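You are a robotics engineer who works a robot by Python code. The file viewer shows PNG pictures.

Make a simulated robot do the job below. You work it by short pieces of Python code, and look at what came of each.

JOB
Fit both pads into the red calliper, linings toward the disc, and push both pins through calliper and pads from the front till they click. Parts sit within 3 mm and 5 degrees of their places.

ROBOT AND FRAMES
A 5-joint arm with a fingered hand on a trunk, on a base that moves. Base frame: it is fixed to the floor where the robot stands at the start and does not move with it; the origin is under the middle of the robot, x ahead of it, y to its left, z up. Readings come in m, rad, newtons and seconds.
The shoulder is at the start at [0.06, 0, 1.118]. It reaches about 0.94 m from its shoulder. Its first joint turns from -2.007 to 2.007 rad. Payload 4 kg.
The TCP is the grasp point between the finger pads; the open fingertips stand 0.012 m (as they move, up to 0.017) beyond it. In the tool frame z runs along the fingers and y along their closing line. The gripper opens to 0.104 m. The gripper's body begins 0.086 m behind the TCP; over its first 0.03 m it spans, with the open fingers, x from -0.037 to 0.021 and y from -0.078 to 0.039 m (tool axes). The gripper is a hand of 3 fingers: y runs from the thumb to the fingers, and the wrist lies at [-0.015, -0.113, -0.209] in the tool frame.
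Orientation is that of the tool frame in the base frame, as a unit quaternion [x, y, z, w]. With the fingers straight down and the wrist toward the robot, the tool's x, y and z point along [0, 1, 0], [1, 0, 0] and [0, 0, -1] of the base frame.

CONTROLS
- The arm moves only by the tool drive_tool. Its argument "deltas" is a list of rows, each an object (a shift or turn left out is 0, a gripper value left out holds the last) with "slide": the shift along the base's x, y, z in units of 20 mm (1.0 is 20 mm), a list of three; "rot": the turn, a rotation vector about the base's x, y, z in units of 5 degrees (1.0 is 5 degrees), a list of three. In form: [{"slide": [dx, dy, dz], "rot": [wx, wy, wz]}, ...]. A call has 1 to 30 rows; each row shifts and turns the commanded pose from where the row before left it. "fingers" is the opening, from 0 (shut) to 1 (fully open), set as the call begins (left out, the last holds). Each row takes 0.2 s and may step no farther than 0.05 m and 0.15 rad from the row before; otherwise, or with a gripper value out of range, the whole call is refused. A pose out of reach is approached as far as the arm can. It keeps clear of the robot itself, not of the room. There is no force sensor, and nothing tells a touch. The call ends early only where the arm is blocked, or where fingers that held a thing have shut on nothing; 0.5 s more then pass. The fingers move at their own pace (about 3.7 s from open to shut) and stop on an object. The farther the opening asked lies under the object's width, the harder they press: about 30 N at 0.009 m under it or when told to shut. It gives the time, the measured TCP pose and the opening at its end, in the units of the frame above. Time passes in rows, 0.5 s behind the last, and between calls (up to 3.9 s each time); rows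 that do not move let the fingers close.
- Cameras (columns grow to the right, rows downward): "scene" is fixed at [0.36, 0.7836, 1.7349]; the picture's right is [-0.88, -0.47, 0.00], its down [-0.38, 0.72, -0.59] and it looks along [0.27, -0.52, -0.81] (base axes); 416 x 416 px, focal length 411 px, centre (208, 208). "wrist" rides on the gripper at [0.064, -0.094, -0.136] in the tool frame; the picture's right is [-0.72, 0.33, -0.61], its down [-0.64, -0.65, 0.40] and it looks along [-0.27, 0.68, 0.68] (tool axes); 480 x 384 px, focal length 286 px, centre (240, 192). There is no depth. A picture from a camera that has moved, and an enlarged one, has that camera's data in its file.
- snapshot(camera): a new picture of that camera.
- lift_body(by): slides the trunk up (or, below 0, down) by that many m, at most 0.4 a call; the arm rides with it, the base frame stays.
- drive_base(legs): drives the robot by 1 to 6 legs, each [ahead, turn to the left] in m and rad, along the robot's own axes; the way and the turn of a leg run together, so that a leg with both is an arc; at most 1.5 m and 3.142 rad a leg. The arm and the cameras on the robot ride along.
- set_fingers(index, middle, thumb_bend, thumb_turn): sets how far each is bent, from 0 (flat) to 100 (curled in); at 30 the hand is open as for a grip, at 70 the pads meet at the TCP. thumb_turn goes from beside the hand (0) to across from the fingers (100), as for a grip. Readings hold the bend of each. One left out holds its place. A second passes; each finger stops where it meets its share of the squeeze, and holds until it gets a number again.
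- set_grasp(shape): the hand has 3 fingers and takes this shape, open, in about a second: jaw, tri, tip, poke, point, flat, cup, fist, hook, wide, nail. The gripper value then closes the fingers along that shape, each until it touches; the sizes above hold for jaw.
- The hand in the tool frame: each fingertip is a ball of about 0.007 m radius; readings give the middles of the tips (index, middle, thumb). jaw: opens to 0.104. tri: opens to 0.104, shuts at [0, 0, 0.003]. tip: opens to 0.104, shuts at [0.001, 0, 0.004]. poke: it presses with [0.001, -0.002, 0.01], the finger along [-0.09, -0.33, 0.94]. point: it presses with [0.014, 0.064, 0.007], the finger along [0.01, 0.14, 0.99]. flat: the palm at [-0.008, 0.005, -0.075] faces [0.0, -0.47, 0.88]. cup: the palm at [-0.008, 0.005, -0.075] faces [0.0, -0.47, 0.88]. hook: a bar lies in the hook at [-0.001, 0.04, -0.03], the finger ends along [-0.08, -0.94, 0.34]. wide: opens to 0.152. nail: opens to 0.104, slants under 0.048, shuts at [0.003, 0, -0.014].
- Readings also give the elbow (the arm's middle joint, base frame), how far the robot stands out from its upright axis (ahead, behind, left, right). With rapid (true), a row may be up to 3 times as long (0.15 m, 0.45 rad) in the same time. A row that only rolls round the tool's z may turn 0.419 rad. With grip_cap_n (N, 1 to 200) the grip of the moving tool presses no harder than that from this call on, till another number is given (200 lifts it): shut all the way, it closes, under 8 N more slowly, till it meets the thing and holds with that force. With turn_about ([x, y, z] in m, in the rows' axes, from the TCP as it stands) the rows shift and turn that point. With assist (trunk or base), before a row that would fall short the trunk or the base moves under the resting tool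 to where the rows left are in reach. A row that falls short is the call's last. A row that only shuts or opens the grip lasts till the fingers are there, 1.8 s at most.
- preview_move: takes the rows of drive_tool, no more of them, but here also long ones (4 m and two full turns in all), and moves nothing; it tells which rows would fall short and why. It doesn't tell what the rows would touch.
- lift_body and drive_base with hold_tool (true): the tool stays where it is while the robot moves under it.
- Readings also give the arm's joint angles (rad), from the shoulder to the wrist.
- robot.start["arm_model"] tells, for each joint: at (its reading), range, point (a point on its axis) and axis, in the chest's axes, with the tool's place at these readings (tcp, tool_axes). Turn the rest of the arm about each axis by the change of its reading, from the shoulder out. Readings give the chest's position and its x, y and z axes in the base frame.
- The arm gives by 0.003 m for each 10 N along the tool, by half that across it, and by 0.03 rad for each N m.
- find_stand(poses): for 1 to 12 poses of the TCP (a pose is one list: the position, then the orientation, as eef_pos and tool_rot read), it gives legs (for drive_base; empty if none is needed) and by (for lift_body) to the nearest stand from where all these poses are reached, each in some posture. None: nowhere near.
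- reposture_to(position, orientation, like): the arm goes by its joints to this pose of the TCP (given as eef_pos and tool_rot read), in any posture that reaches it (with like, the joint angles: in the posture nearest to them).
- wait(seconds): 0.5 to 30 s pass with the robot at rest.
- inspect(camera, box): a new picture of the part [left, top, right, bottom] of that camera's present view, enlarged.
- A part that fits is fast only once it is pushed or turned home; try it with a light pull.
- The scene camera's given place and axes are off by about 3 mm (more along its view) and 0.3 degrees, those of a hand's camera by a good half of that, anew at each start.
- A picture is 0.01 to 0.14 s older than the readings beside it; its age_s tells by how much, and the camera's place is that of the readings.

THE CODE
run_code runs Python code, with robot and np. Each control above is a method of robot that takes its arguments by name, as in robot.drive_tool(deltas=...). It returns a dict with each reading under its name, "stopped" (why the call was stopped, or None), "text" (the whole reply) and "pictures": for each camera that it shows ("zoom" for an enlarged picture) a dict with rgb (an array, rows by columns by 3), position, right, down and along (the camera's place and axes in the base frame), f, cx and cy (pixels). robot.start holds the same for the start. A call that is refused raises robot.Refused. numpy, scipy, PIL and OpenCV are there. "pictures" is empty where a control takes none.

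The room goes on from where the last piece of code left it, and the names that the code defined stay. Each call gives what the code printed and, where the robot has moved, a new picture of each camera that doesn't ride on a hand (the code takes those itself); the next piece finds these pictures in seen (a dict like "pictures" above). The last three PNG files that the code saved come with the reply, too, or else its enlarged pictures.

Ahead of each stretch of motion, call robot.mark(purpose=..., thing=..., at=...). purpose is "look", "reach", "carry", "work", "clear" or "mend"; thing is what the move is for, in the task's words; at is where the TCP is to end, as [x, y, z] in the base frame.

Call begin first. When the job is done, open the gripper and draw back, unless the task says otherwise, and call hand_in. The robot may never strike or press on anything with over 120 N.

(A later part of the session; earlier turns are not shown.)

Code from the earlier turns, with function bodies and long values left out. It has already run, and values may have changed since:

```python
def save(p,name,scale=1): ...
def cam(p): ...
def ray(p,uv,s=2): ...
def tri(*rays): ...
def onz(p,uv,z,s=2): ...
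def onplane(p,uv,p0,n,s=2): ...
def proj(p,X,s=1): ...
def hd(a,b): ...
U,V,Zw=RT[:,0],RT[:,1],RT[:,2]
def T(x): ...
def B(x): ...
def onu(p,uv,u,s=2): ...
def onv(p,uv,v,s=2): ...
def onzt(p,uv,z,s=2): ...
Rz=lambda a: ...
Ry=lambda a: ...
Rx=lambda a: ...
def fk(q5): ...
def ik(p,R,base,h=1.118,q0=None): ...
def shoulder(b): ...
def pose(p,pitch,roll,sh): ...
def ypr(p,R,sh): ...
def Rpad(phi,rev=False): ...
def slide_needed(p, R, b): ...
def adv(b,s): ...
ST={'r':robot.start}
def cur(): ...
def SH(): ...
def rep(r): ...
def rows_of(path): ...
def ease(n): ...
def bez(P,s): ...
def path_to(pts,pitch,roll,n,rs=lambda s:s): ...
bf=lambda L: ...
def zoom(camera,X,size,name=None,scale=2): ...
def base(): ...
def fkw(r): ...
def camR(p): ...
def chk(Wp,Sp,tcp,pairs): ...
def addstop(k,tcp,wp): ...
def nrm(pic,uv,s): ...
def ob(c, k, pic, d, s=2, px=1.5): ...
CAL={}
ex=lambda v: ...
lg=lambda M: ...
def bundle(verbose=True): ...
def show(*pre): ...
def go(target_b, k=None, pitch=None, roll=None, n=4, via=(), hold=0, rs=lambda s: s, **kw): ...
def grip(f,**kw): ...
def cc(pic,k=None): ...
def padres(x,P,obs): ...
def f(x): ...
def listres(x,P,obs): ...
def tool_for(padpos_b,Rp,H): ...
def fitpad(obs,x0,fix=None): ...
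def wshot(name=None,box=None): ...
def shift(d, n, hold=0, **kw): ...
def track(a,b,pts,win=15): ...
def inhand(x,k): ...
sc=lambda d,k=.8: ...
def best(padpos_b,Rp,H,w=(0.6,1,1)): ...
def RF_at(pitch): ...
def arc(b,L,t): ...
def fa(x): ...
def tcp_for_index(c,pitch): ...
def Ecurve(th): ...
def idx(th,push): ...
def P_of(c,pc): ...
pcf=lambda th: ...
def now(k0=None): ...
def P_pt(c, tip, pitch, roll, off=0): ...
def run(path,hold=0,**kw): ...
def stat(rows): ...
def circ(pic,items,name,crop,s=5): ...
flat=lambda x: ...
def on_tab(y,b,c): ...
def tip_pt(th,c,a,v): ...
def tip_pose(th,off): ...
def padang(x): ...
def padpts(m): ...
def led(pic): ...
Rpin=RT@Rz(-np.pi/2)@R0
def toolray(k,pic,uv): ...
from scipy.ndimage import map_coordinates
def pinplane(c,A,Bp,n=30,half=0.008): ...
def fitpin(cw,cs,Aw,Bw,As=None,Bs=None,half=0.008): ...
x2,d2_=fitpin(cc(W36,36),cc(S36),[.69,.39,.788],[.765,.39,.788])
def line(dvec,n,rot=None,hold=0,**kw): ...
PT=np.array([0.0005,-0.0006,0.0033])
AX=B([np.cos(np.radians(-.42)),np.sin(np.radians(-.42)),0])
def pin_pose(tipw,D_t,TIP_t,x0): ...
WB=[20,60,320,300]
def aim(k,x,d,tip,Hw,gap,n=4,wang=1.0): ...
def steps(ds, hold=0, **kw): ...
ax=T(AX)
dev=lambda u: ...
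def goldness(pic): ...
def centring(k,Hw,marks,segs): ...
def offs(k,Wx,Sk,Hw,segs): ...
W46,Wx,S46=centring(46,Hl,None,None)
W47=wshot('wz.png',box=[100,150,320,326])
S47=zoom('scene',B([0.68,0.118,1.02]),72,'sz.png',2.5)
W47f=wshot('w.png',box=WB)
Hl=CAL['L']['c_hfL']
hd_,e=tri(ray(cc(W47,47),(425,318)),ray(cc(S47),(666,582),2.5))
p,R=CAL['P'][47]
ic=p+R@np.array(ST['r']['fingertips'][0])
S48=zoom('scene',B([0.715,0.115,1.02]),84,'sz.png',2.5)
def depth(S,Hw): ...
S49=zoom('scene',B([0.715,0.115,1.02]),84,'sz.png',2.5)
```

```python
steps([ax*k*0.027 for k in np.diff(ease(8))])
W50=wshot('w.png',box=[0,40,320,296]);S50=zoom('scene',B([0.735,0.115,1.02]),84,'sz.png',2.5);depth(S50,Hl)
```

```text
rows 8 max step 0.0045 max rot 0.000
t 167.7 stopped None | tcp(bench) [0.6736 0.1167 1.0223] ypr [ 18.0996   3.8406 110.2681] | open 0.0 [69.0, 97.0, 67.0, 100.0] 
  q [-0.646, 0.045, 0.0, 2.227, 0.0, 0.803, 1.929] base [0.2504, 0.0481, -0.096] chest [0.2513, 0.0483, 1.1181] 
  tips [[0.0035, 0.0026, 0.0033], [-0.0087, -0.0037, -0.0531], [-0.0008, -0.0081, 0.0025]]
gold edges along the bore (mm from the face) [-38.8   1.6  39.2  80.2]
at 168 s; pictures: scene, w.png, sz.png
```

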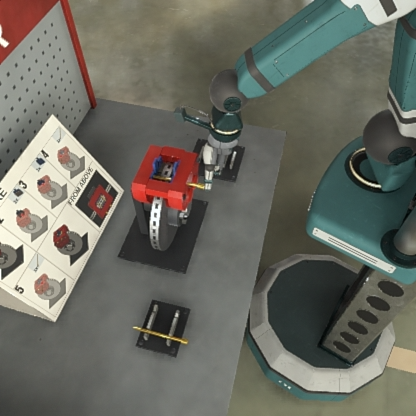

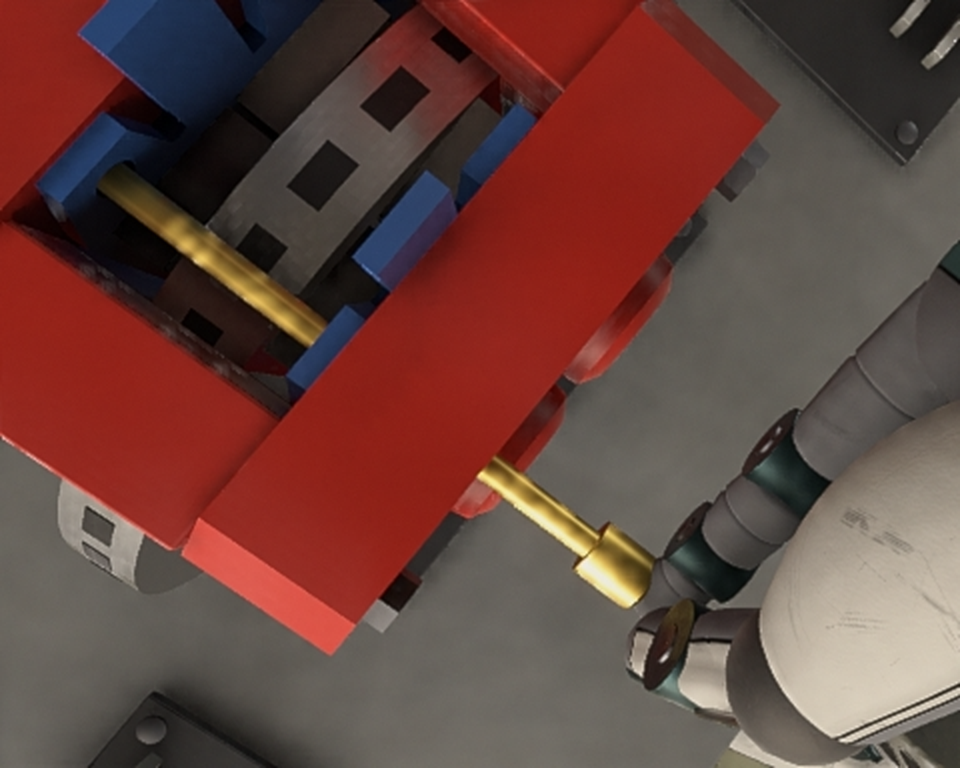

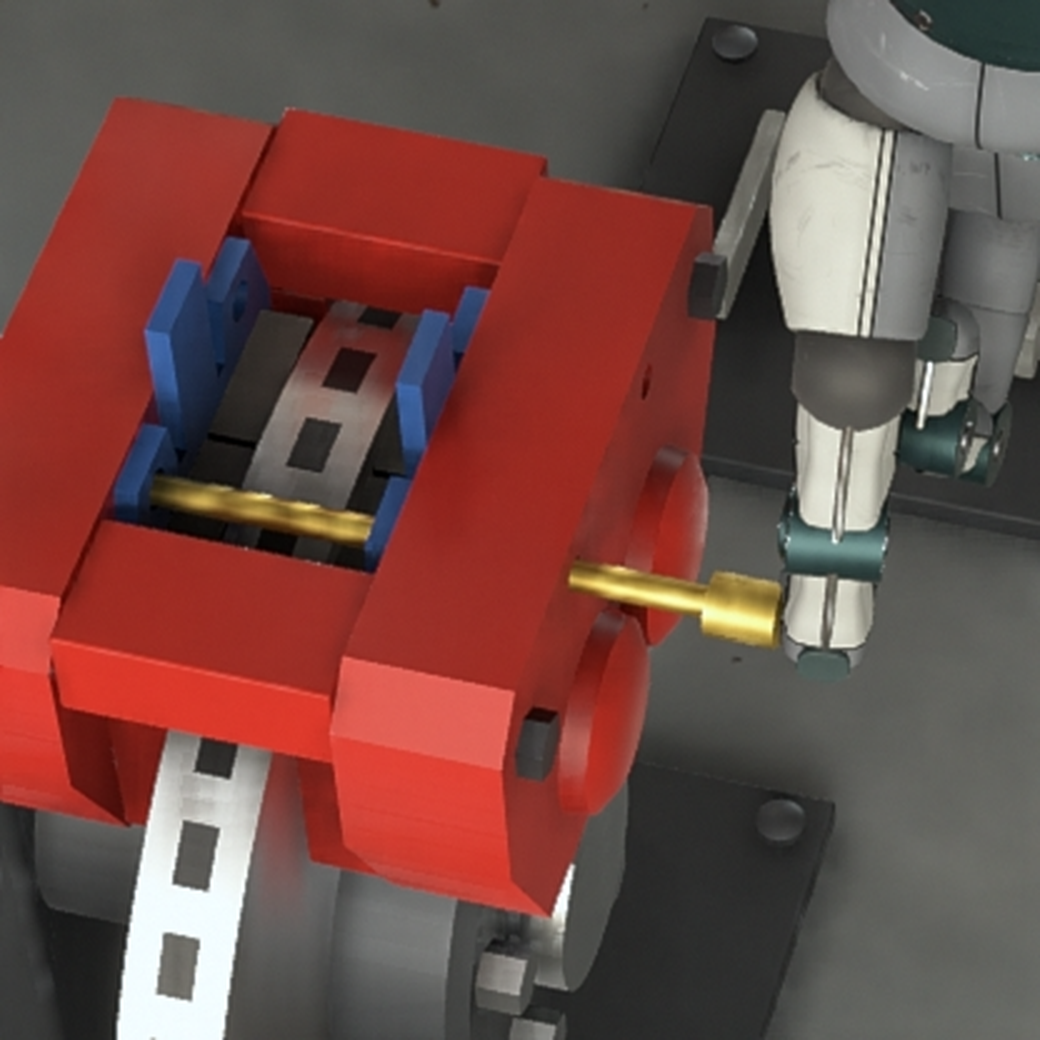

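```python
steps([(ax*0.028+[0,.0008,0])*k for k in np.diff(ease(8))],hold=1)
W51=wshot('w.png',box=[0,40,320,296]);S51=zoom('scene',B([0.765,0.115,1.02]),90,'sz.png',2.5);depth(S51,Hl)
Sx=zoom('scene',Hl,70);circ(cc(Sx),[(Hl,.0005,(0,255,255))],'sx.png',400,8)
```

```text
rows 9 max step 0.0047 max rot 0.000
t 169.5 stopped None | tcp(bench) [0.6998 0.1167 1.0225] ypr [ 16.7701   3.7751 108.7983] | open 0.0 [69.0, 97.0, 67.0, 100.0] 
  q [-0.627, 0.115, 0.0, 2.143, 0.0, 0.819, 1.908] base [0.2504, 0.0481, -0.094] chest [0.2506, 0.0481, 1.1181] 
  tips [[0.0035, 0.0026, 0.0033], [-0.0087, -0.0037, -0.0531], [-0.0008, -0.0081, 0.0025]]
gold edges along the bore (mm from the face) [-12.4   2.4  39.4  80.2]
at 170 s; pictures: scene, w.png, sz.png, sx.png
```

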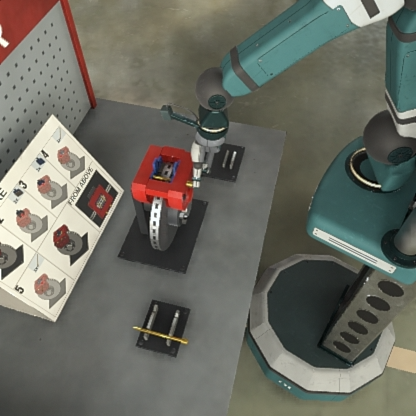

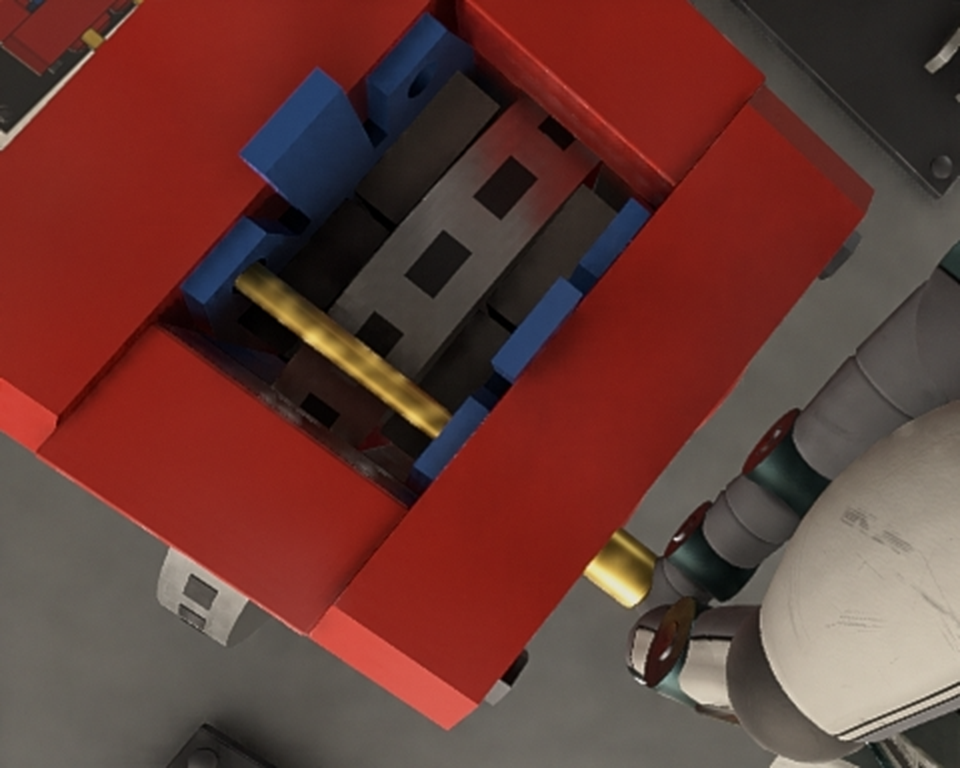

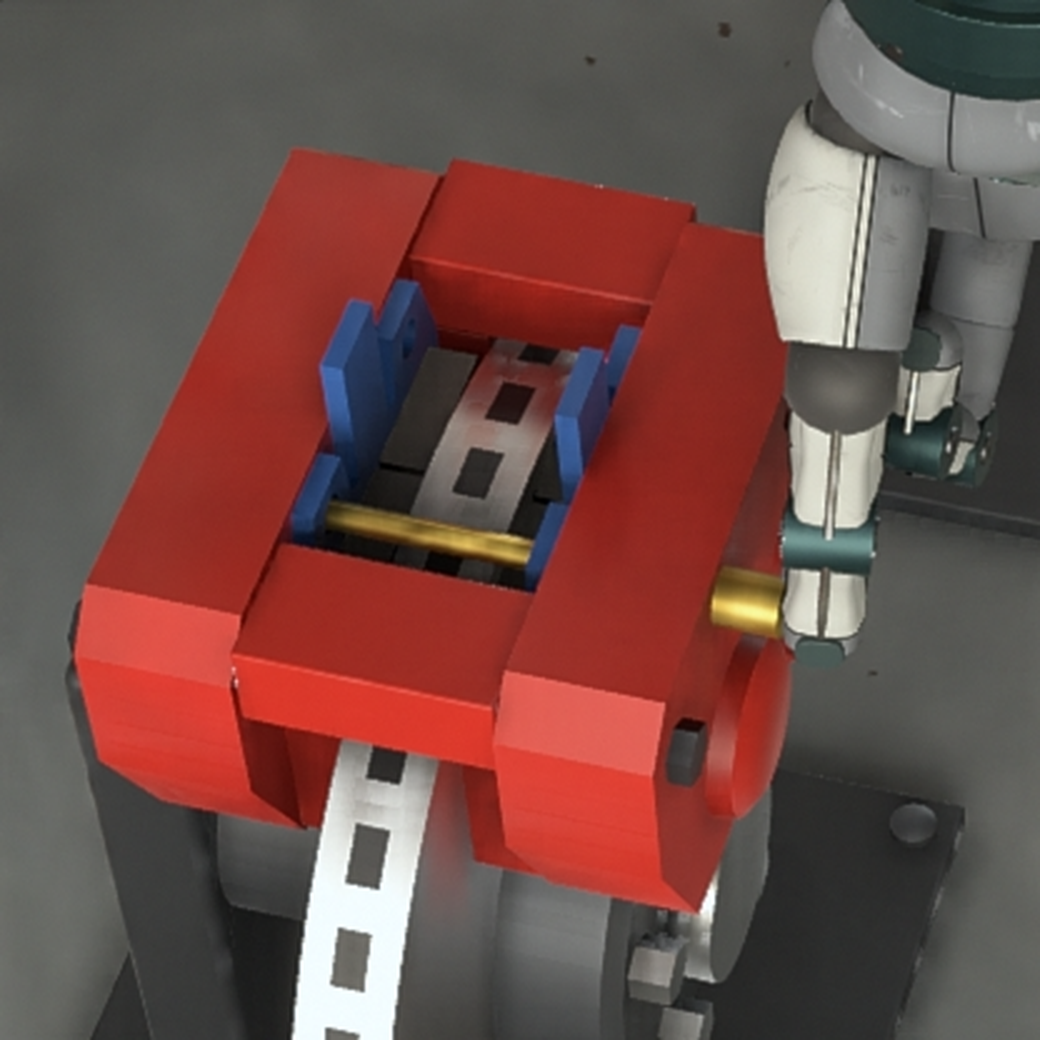

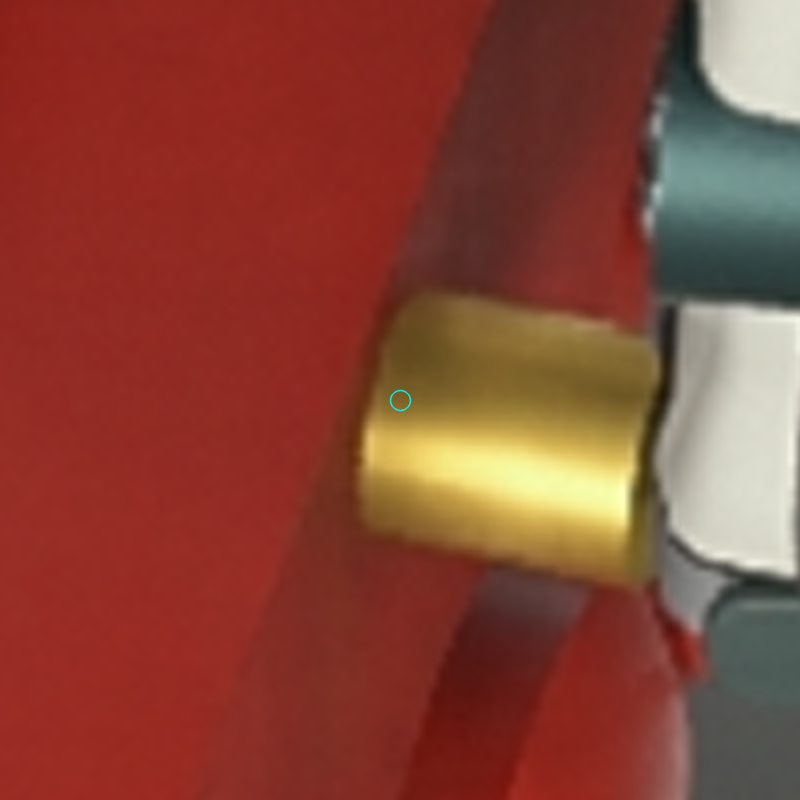

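```python
steps([ax*.0015,ax*.0015],hold=1)
S=zoom('scene',B([0.765,0.115,1.02]),90);depth(S,Hl)
robot.mark(purpose='work',thing='first pin (light pull)',at=B([0.709,0.1165,1.021]).tolist())
steps([ax*-.004,ax*-.004+[0,-.0006,-.0008],ax*-.003+[0,-.0006,-.0008]])
steps([[0,0,0]]*4+[ax*.004,ax*.005,ax*.003],fingers=0.23)
W52=wshot('w.png',box=[0,40,320,296]);S52=zoom('scene',Hl,70,'sz.png',2.5)
```

```text
rows 3 max step 0.0015 max rot 0.000
t 170.2 stopped None | tcp(bench) [0.7003 0.1164 1.0229] ypr [ 16.8178   3.7425 108.9545] | open 0.0 [69.0, 97.0, 67.0, 100.0] 
  q [-0.623, 0.119, 0.0, 2.136, 0.0, 0.824, 1.904] base [0.2503, 0.0481, -0.094] chest [0.2495, 0.0467, 1.1183] 
  tips [[0.0035, 0.0026, 0.0033], [-0.0087, -0.0037, -0.0531], [-0.0008, -0.0081, 0.0025]]
gold edges along the bore (mm from the face) [-12.    2.4  39.4  80.2]
rows 3 max step 0.0041 max rot 0.000
t 171.3 stopped None | tcp(bench) [0.6971 0.1175 1.0218] ypr [ 17.3703   4.0688 109.3553] | open 0.0 [70.0, 97.0, 68.0, 100.0] 
  q [-0.628, 0.101, 0.0, 2.162, 0.0, 0.805, 1.911] base [0.2506, 0.0481, -0.096] chest [0.2527, 0.0466, 1.1176] 
  tips [[0.0027, 0.0013, 0.0037], [-0.0087, -0.0037, -0.0531], [-0.0008, -0.0081, 0.0025]]
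rows 7 max step 0.0050 max rot 0.000
t 173.7 stopped None | tcp(bench) [0.7095 0.1172 1.0216] ypr [ 16.814    4.0245 108.7932] | open 0.0243 [58.0, 93.0, 60.0, 100.0] 
  q [-0.62, 0.133, 0.0, 2.126, 0.0, 0.812, 1.901] base [0.2504, 0.0481, -0.096] chest [0.2527, 0.0467, 1.1176] 
  tips [[0.0002, 0.0214, 0.0052], [-0.0089, -0.0047, -0.0468], [-0.0005, -0.0203, 0.0031]]
at 174 s; pictures: scene, w.png, sz.png
```

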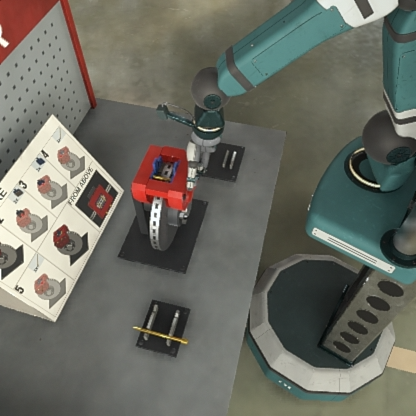

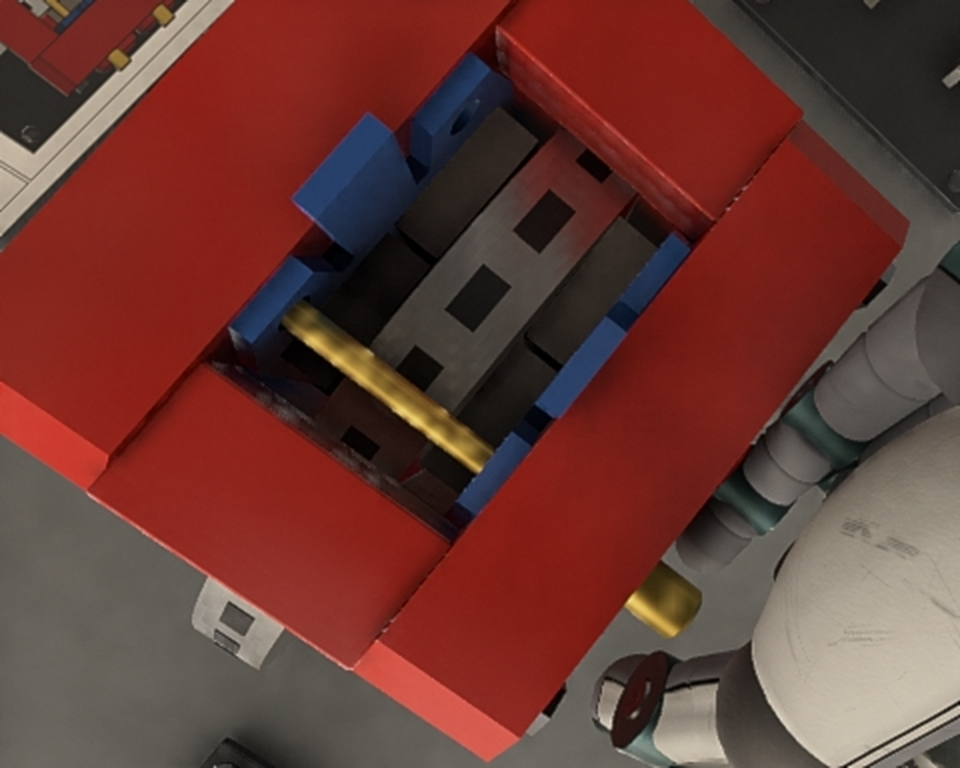

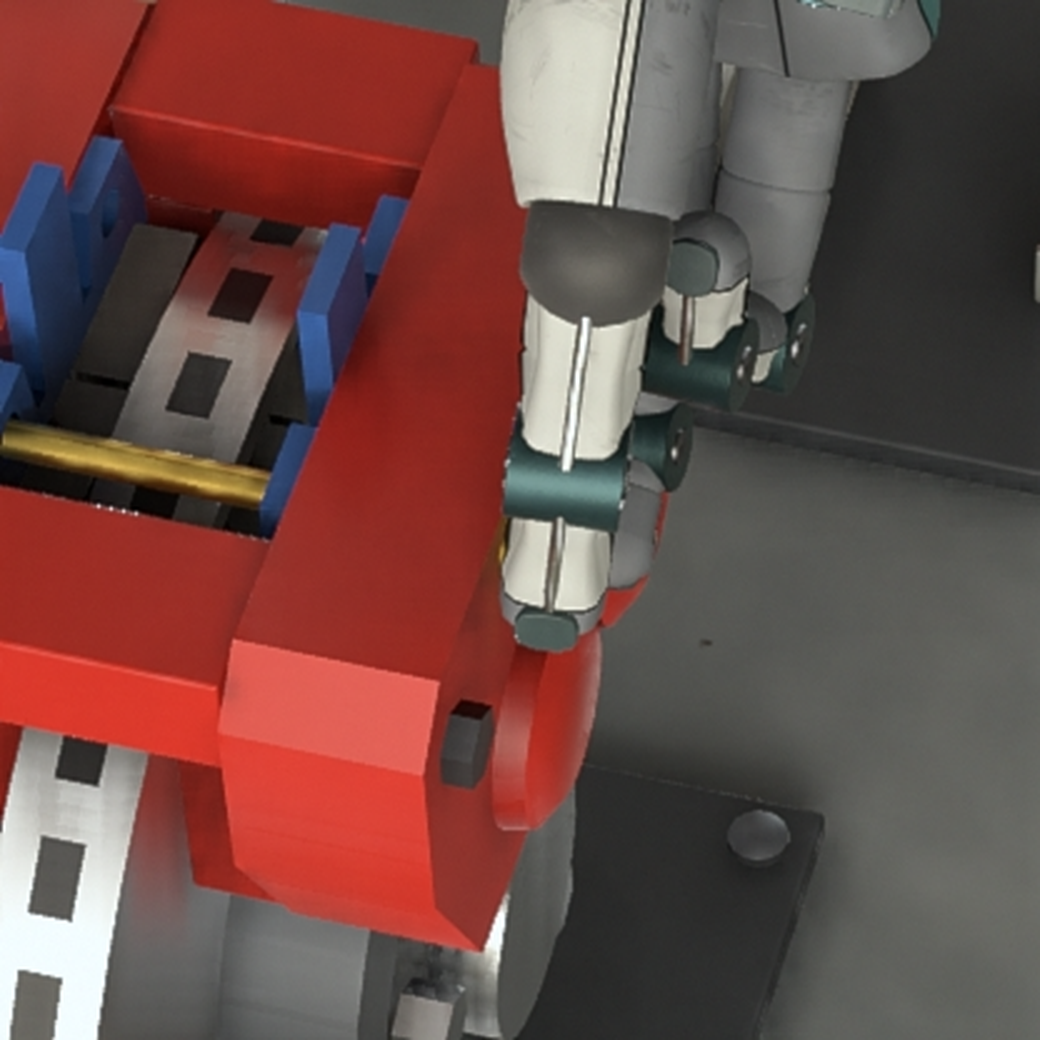

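```python
steps([ax*.001],hold=4,fingers=0,grip_cap_n=8)
steps([ax*-.002,ax*-.002,ax*-.001])
W53=wshot('w.png',box=[100,150,320,326])
robot.mark(purpose='clear',thing='first pin',at=B([0.68,0.118,1.021]).tolist())
steps([[0,0,0],[0,0,0],ax*-.006,ax*-.014],fingers=0.2)
S53=zoom('scene',Hl,70,'sz.png',2.5);depth(S53,Hl);W53b=zoom('wrist',Hl,80,'wz.png')
```

```text
rows 5 max step 0.0010 max rot 0.000
t 175.3 stopped None | tcp(bench) [0.7102 0.119  1.022 ] ypr [ 16.9984   4.0244 108.9772] | open 0.0028 [65.0, 96.0, 68.0, 100.0] 
  q [-0.62, 0.136, 0.0, 2.122, 0.0, 0.81, 1.901] base [0.2504, 0.0481, -0.094] chest [0.2526, 0.047, 1.1176] 
  tips [[0.0015, 0.0094, 0.0044], [-0.0097, -0.0021, -0.0519], [0.0, -0.0099, 0.0026]]
rows 3 max step 0.0020 max rot 0.000
t 176.3 stopped None | tcp(bench) [0.7096 0.1183 1.0205] ypr [ 16.8077   4.3099 108.8704] | open 0.0031 [65.0, 100.0, 68.0, 100.0] 
  q [-0.621, 0.127, 0.0, 2.133, 0.0, 0.805, 1.904] base [0.2505, 0.0481, -0.096] chest [0.2525, 0.0473, 1.119] 
  tips [[0.0015, 0.0094, 0.0044], [-0.0079, -0.002, -0.0586], [0.001, -0.0099, 0.0032]]
rows 4 max step 0.0140 max rot 0.001
t 178.1 stopped None | tcp(bench) [0.6858 0.1175 1.0216] ypr [ 17.9364   4.3762 110.139 ] | open 0.0198 [61.0, 93.0, 62.0, 100.0] 
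  q [-0.639, 0.072, 0.0, 2.201, 0.0, 0.794, 1.922] base [0.2504, 0.0481, -0.096] chest [0.2522, 0.0464, 1.1179] 
  tips [[-0.0007, 0.0173, 0.0038], [-0.0089, -0.0043, -0.0465], [0.0001, -0.0188, 0.0029]]
gold edges along the bore (mm from the face) [-14.    2.2  39.2  80.6]
at 178 s; pictures: scene, w.png, sz.png, wz.png
```

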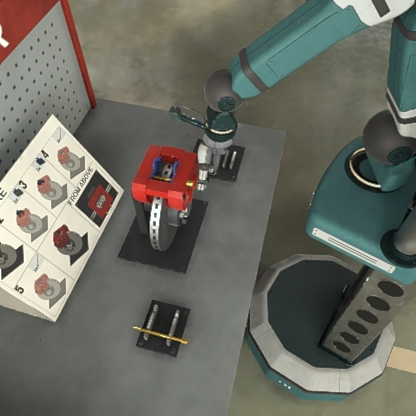

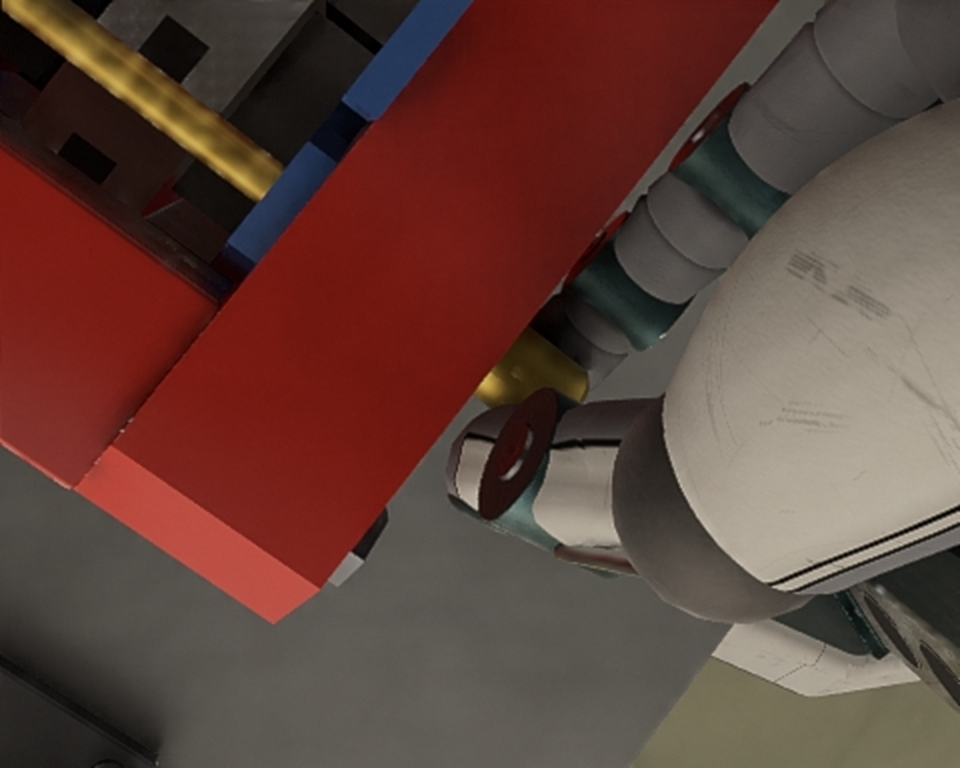

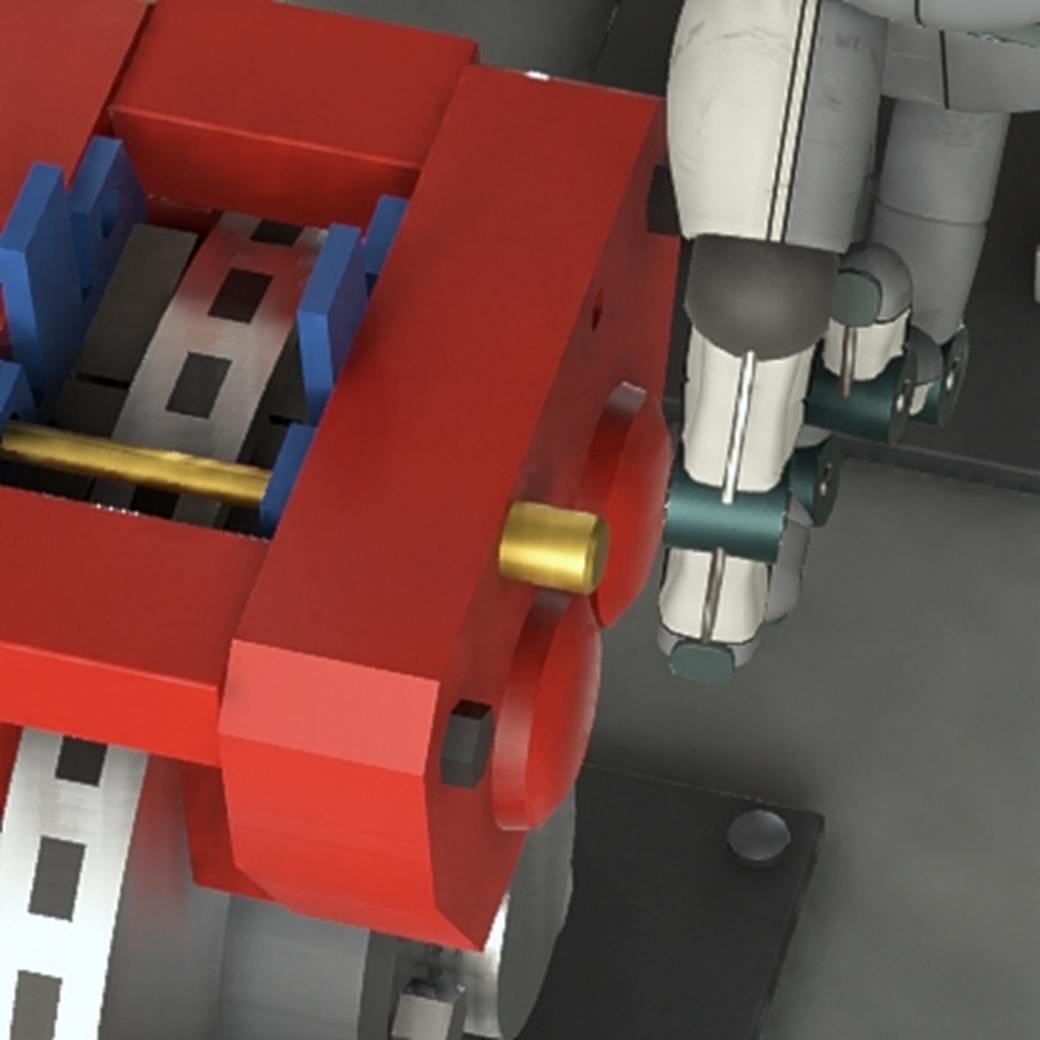

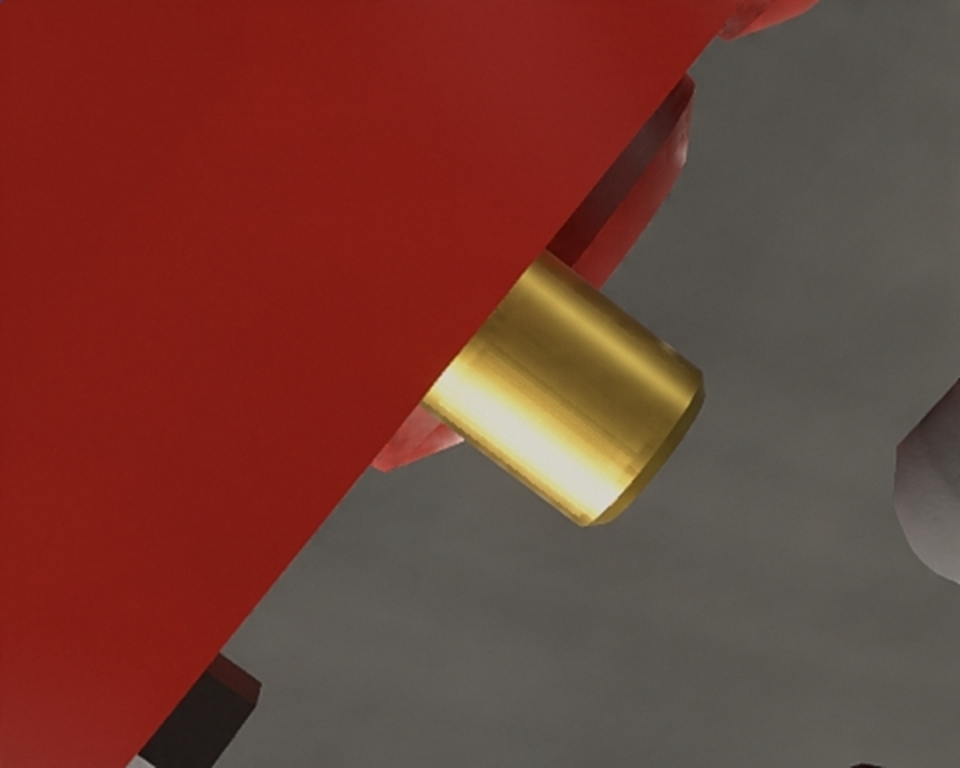

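```python
G2=x2+d2_*(0.679-x2@U)/(d2_@U);g4=G2-Rpin@PT;pre=g4-Rpin[:,2]*0.02
robot.mark(purpose='reach',thing='second pin',at=g4.tolist())
_,pi,ro=ypr(pre,Rpin,SH());print(T(G2),ik(pre,Rpin,base()))
path=path_to([B([0.665,0.20,1.025]),B([0.675,0.32,0.96]),pre-Rpin[:,2]*0.05,pre],0,ro,16)
run(path,fingers=0.135,grip_cap_n=12)
W54=wshot('wz.png',box=[20,80,320,320]);S54=zoom('scene',B([0.715,0.38,0.80]),80,'sz.png',2.5)
```

```text
[0.679  0.3906 0.7878] (array([-1.1432,  0.8549,  1.6851,  0.6019,  2.3876]), np.float64(9.62332799049632e-06))
rows 16 max step 0.0336 max rot 0.030
t 181.7 stopped None | tcp(bench) [0.679  0.3768 0.8064] ypr [ 46.7974  -0.2293 136.6341] | open 0.0142 [65.0, 93.0, 65.0, 100.0] 
  q [-1.141, 0.855, 0.0, 1.682, 0.0, 0.607, 2.382] base [0.2504, 0.0481, -0.096] chest [0.2527, 0.0466, 1.1179] 
  tips [[-0.0005, 0.0136, 0.0042], [-0.0089, -0.0043, -0.0465], [0.0, -0.0148, 0.0025]]
at 182 s; pictures: scene, wz.png, sz.png
```

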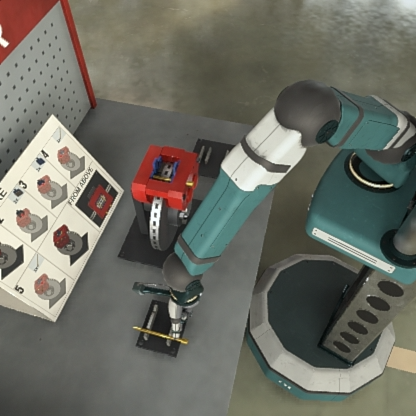

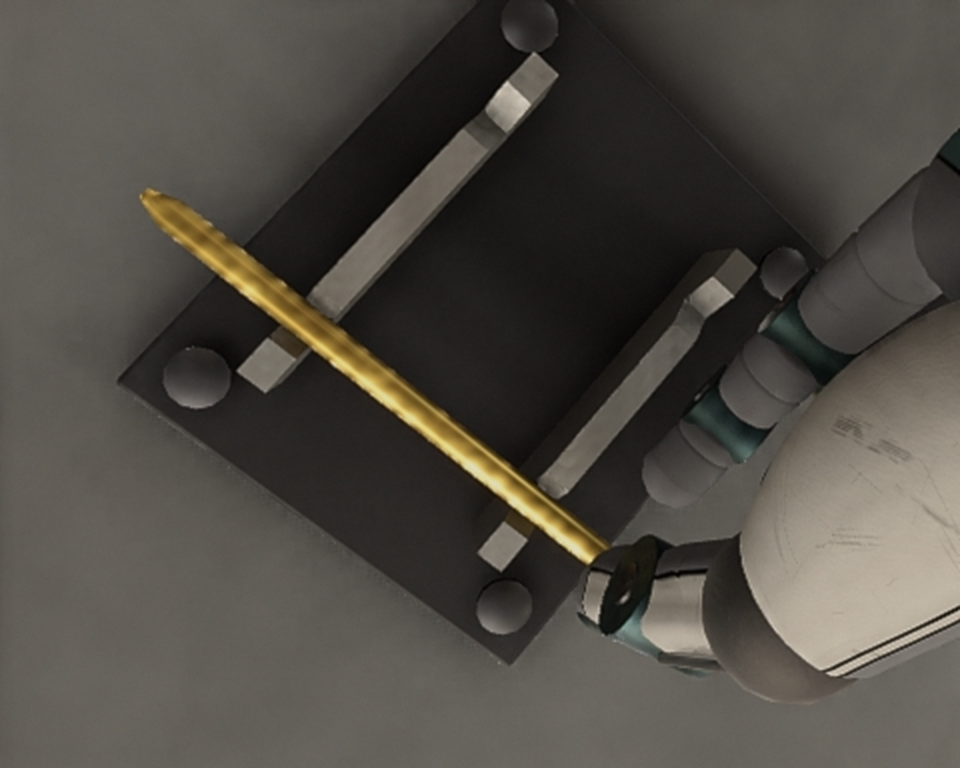

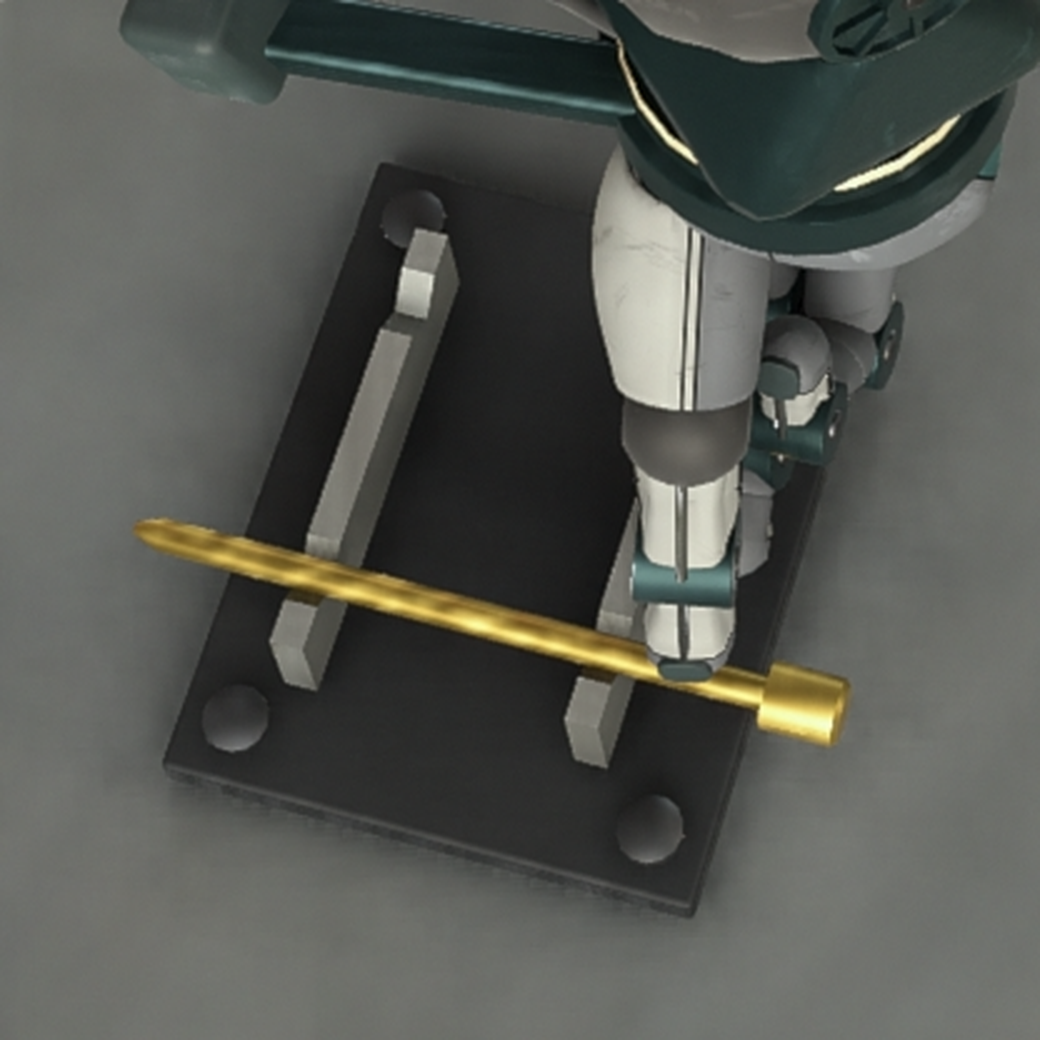

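```python
addstop(54,W54['tcp'],W54);ob('w',54,W54,{'p_r1':(534,53),'p_r2':(560,75),'p_r3':(463,131),'p_r6':(266,393),'p_bolt':(530,25)},px=1.5);bundle()
x,d=fitpin(cc(W54,54),cc(S54),[.70,.39,.788],[.775,.39,.788])
p,R=CAL['P'][54];G=x+d*(0.6777-x@U)/(d@U);G[2]=(G[2]+0.7877)/2;print(T(p),'grip point',T(G),'in tool',R.T@(G-p))
line(G-(p+R@PT),4)
grip(0,grip_cap_n=12)
robot.mark(purpose='carry',thing='second pin',at=B([0.607,0.07,1.02]).tolist())
line([0,0,0.012],3,hold=4)
W55=wshot('wz.png',box=[20,80,320,320]);S55=zoom('scene',B([0.715,0.38,0.80]),80,'sz.png',2.5)
tp=now();x,d=fitpin(cc(W55,tp),cc(S55),[.70,.391,.799],[.772,.394,.80],half=0.014);print(tp[1].T@d,tp[1].T@(x-d*0.058-tp[0]))
```

```text
cost 136.946770801002 scene [ 0.0004 -0.0039 -0.0021] [-0.0008 -0.0718 -0.2008] mount [-0.004  -0.0011  0.0019] [ 0.1489  0.0613 -0.0468]
  pts 26 width 0.0071 rms px 0.21
  pts 23 width 0.0072 rms px 0.12
pin at [0.7375 0.3901 0.7877] yaw -0.50 pitch up -0.36
[0.6794 0.3762 0.8061] grip point [0.6777 0.3906 0.7879] in tool [-0.0016 -0.0006  0.0232]
t 182.9 stopped None | tcp(bench) [0.677  0.3871 0.7896] ypr [ 47.7303  -0.2279 137.567 ] | open 0.0142 [65.0, 93.0, 65.0, 100.0] 
  q [-1.159, 0.908, 0.0, 1.641, 0.0, 0.599, 2.4] base [0.2504, 0.0481, -0.096] chest [0.2527, 0.0467, 1.1179] 
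  tips [[-0.0005, 0.0136, 0.0042], [-0.0089, -0.0043, -0.0465], [0.0, -0.0148, 0.0025]]
t 184.2 stopped None | tcp(bench) [0.677  0.3871 0.7898] ypr [ 47.7303  -0.2279 137.567 ] | open 0.0033 [70.0, 96.0, 69.0, 100.0] 
  q [-1.159, 0.908, 0.0, 1.641, 0.0, 0.599, 2.4] base [0.2504, 0.0481, -0.096] chest [0.2527, 0.0467, 1.1179] 
  tips [[0.0031, 0.0071, 0.0047], [-0.0094, -0.004, -0.051], [0.0008, -0.0074, 0.0019]]
t 185.7 stopped None | tcp(bench) [0.6762 0.3891 0.8012] ypr [ 47.9312  -0.2276 137.7679] | open 0.0032 [70.0, 100.0, 69.0, 100.0] 
  q [-1.161, 0.883, 0.0, 1.646, 0.0, 0.618, 2.402] base [0.2504, 0.0481, -0.096] chest [0.2527, 0.0468, 1.1179] 
  tips [[0.0022, 0.0074, 0.0037], [-0.0097, -0.0029, -0.0583], [0.0, -0.0083, 0.0036]]
  pts 28 width 0.0070 rms px 0.23
  pts 28 width 0.0072 rms px 0.15
pin at [0.736  0.3981 0.8023] yaw 8.29 pitch up 1.00
[ 0.9897 -0.1257  0.068 ] [ 0.0017 -0.0006  0.0002]
at 186 s; pictures: scene, wz.png, sz.png
```

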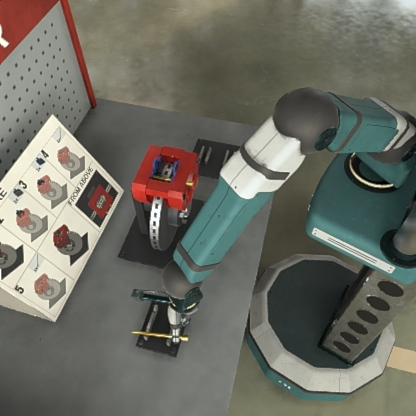

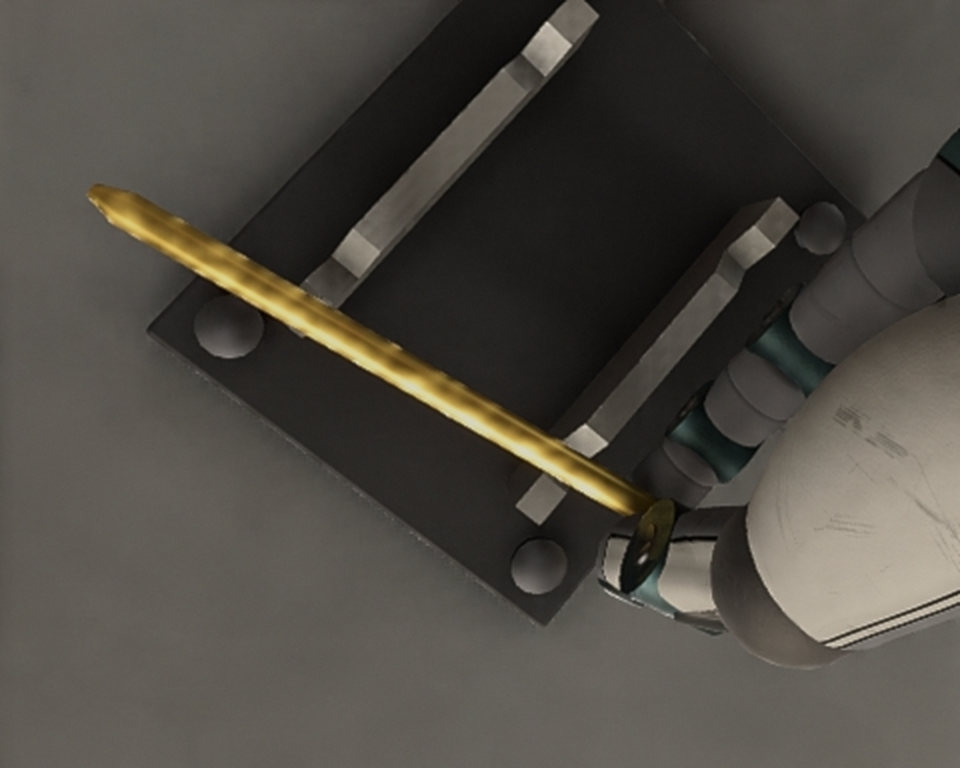

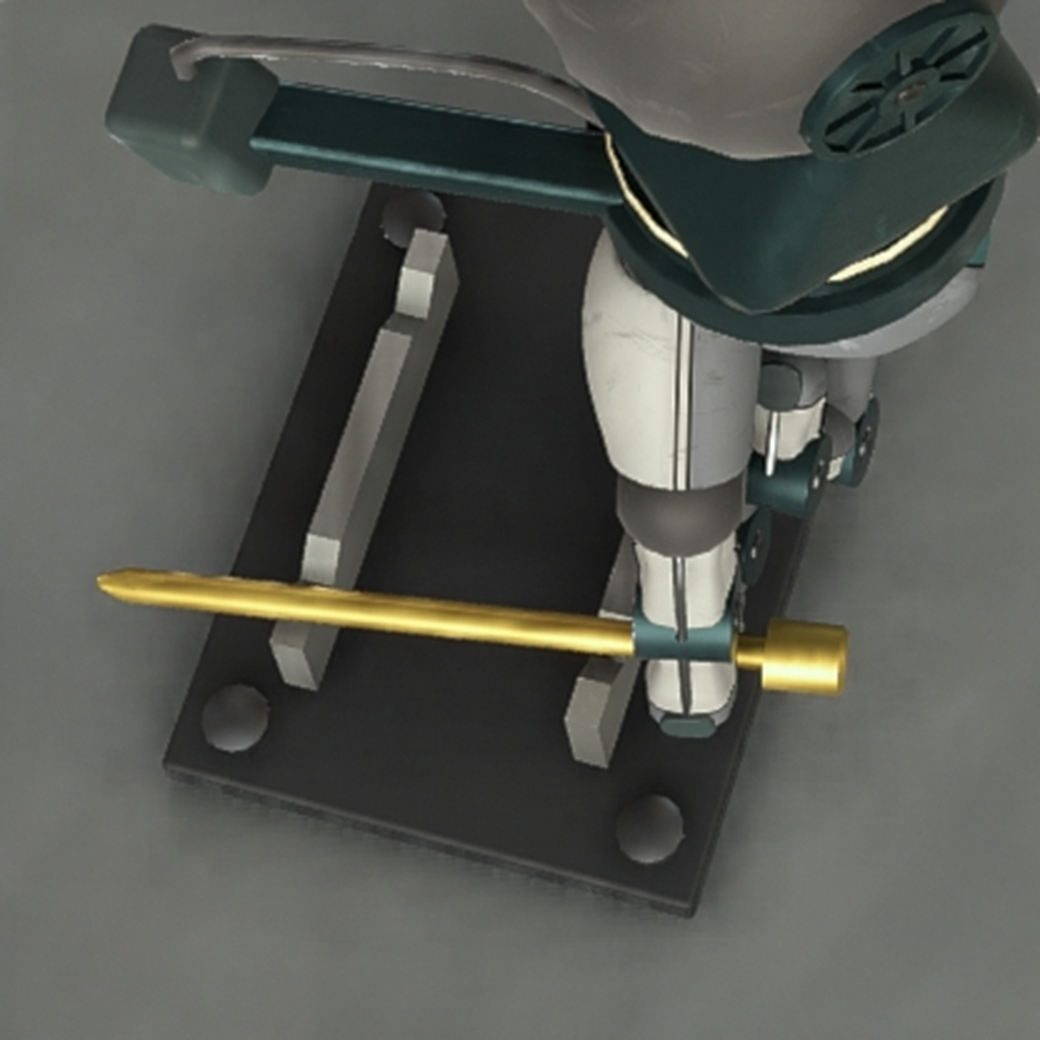

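```python
Hw=CAL['L']['c_hfR']; print(T(Hw), T(CAL['L']['c_hfL']))
D_t=tp[1].T@d; TIP_t=tp[1].T@(x+d*(0.107-0.058)-tp[0])
print(D_t,TIP_t)
q,Rq,pi,ro=pin_pose(Hw-AX*0.008,D_t,TIP_t,[0,2.0])
print(T(q),np.degrees([pi,ro]))
print(ik(q,Rq,base()))
print(T(cur()[0]),T(tp[0]))
```

```text
[0.7207 0.0703 1.0184] [0.721  0.1182 1.0184]
[ 0.9897 -0.1257  0.068 ] [ 0.1076 -0.0141  0.0075]
tcp [0.6039 0.0708 1.0182] pitch,roll [ -1.2684 113.1048]
[0.6039 0.0708 1.0182] [ -1.2684 113.1048]
(array([-0.5808, -0.1302,  2.4194,  0.8748,  1.9744]), np.float64(4.7036530135837e-07))
[0.6762 0.3891 0.8012] [0.6769 0.3891 0.801 ]
at 186 s; pictures: none, as the robot has not moved
```

```python
qe=q+cur()[0]-tp[0]
path=path_to([B([0.665,0.335,0.87]),B([0.59,0.30,1.0]),B([0.585,0.16,1.025]),B([0.588,0.075,1.02]),qe],pi,ro,20)
for p_,R_ in path:
    j,e=ik(p_,R_,base())
    print(T(p_),T(p_+R_@TIP_t),np.round(j,2))
rows=rows_of(path);stat(rows);print(robot.preview_move(deltas=rows)['text'])
```

```text
[0.6762 0.3891 0.8012] [0.7838 0.4051 0.8033] [-1.16  0.88  1.65  0.62  2.41]
[0.6758 0.3873 0.8035] [0.7833 0.4035 0.8057] [-1.16  0.87  1.65  0.62  2.4 ]
[0.6743 0.382  0.8108] [0.7818 0.3986 0.8129] [-1.16  0.85  1.68  0.62  2.39]
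[0.6708 0.3733 0.8237] [0.7782 0.3907 0.8258] [-1.15  0.8   1.72  0.62  2.38]
[0.6645 0.3611 0.843 ] [0.7716 0.3797 0.845 ] [-1.14  0.74  1.78  0.63  2.36]
[0.6546 0.3446 0.8687] [0.7615 0.365  0.8706] [-1.13  0.64  1.86  0.64  2.33]
[0.6427 0.3245 0.8971] [0.7492 0.3466 0.8988] [-1.12  0.54  1.95  0.67  2.3 ]
[0.6308 0.3021 0.9237] [0.7371 0.3253 0.9253] [-1.1   0.43  2.03  0.69  2.28]
[0.6199 0.2773 0.9476] [0.7261 0.3008 0.9491] [-1.08  0.33  2.1   0.72  2.25]
[0.6105 0.2505 0.9682] [0.7168 0.2733 0.9695] [-1.04  0.23  2.18  0.75  2.22]
[0.603  0.2222 0.985 ] [0.7096 0.2433 0.9862] [-1.    0.13  2.24  0.78  2.19]
[0.5974 0.1934 0.9981] [0.7047 0.2116 0.9992] [-0.94  0.05  2.3   0.81  2.16]
[0.5939 0.1651 1.0076] [0.7017 0.1795 1.0085] [-0.88 -0.02  2.34  0.83  2.13]
[0.5923 0.1384 1.0138] [0.7006 0.1484 1.0147] [-0.81 -0.08  2.38  0.85  2.1 ]
[0.5924 0.1147 1.0175] [0.701  0.1202 1.0182] [-0.74 -0.12  2.41  0.87  2.07]
[0.594  0.0951 1.019 ] [0.7027 0.0968 1.0196] [-0.67 -0.14  2.43  0.87  2.05]
[0.5965 0.0818 1.0192] [0.7053 0.0813 1.0196] [-0.63 -0.15  2.43  0.88  2.02]
[0.5991 0.0749 1.0189] [0.7079 0.0737 1.0193] [-0.6  -0.14  2.43  0.88  2.  ]
[0.6013 0.0719 1.0186] [0.7101 0.0709 1.0189] [-0.59 -0.14  2.43  0.88  1.99]
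[0.6027 0.0709 1.0185] [0.7115 0.0704 1.0187] [-0.58 -0.13  2.42  0.88  1.98]
[0.6032 0.0708 1.0184] [0.712  0.0704 1.0186] [-0.58 -0.13  2.42  0.88  1.97]
rows 20 max step 0.0368 max rot 0.041
every row is in reach
fingertips at the last pose, as now bent (base frame): [[0.573, 0.205, 1.011], [0.566, 0.175, 1.067], [0.57, 0.216, 1.021]]
at 186 s; pictures: scene
```

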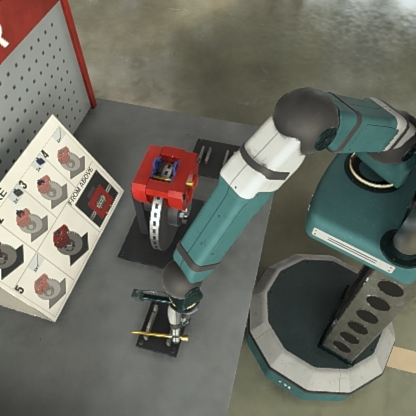

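```python
qe=q+cur()[0]-tp[0]-AX*0.001
path=path_to([B([0.665,0.335,0.87]),B([0.585,0.30,1.0]),B([0.575,0.16,1.025]),B([0.578,0.072,1.02]),qe],pi,ro,20)
for p_,R_ in path[10:]:
    j,e=ik(p_,R_,base())
    print(T(p_),T(p_+R_@TIP_t),np.round(j,2))
robot.mark(purpose='carry',thing='second pin',at=[float(v) for v in qe])
r=run(path)
W=wshot('wz.png',box=WB);S=zoom('scene',B([0.675,0.0704,1.02]),72,'sz.png',2.5);Wt=zoom('wrist',Hw,64,'wt.png')
addstop(56,W['tcp'],W)
print(proj(cc(W,56),Hw)*2,proj(cc(W,56),CAL['L']['c_plbR'])*2, proj(cc(S),Hw)*2.5)
```

```text
[0.5967 0.2217 0.985 ] [0.7032 0.2438 0.9862] [-1.    0.12  2.26  0.78  2.19]
[0.5904 0.1927 0.9981] [0.6975 0.212  0.9992] [-0.95  0.03  2.32  0.81  2.16]
[0.5865 0.1642 1.0076] [0.6941 0.1796 1.0085] [-0.88 -0.04  2.36  0.83  2.13]
[0.5848 0.1373 1.0138] [0.693  0.1482 1.0147] [-0.81 -0.1   2.4   0.85  2.1 ]
[0.5853 0.1135 1.0175] [0.6939 0.1196 1.0182] [-0.74 -0.14  2.43  0.87  2.07]
[0.5878 0.0939 1.019 ] [0.6965 0.096  1.0196] [-0.68 -0.16  2.44  0.88  2.05]
[0.5917 0.0808 1.0192] [0.7004 0.0805 1.0196] [-0.63 -0.16  2.45  0.88  2.02]
[0.5957 0.0742 1.0189] [0.7045 0.0731 1.0193] [-0.6  -0.15  2.44  0.88  2.  ]
[0.5992 0.0715 1.0186] [0.7079 0.0707 1.0189] [-0.59 -0.14  2.43  0.88  1.99]
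[0.6014 0.0708 1.0185] [0.7102 0.0704 1.0187] [-0.58 -0.14  2.43  0.88  1.98]
[0.6022 0.0708 1.0184] [0.711  0.0705 1.0186] [-0.58 -0.14  2.42  0.88  1.97]
rows 20 max step 0.0372 max rot 0.043
t 190.1 stopped None | tcp(bench) [0.6026 0.071  1.0184] ypr [ 14.6588  -1.4346 112.8596] | open 0.0032 [70.0, 100.0, 69.0, 100.0] 
  q [-0.579, -0.133, 0.0, 2.421, 0.0, 0.876, 1.969] base [0.2504, 0.0481, -0.096] chest [0.2525, 0.0465, 1.1179] 
  tips [[0.0022, 0.0074, 0.0037], [-0.0091, -0.0025, -0.059], [0.0013, -0.0084, 0.0035]]
Traceback (most recent call last):
  File "code102", line 10, in <module>
    print(proj(cc(W,56),Hw)*2,proj(cc(W,56),CAL['L']['c_plbR'])*2, proj(cc(S),Hw)*2.5)
               ~~^^^^^^
  File "code19", line 9, in cc
    p,R=CAL['P'][k] if not isinstance(k,tuple) else k;o,Rc=p+R@CAL['mp'],R@CAL['mR']
        ~~~~~~~~^^^
KeyError: 56
at 190 s; pictures: scene, wz.png, sz.png, wt.png
```

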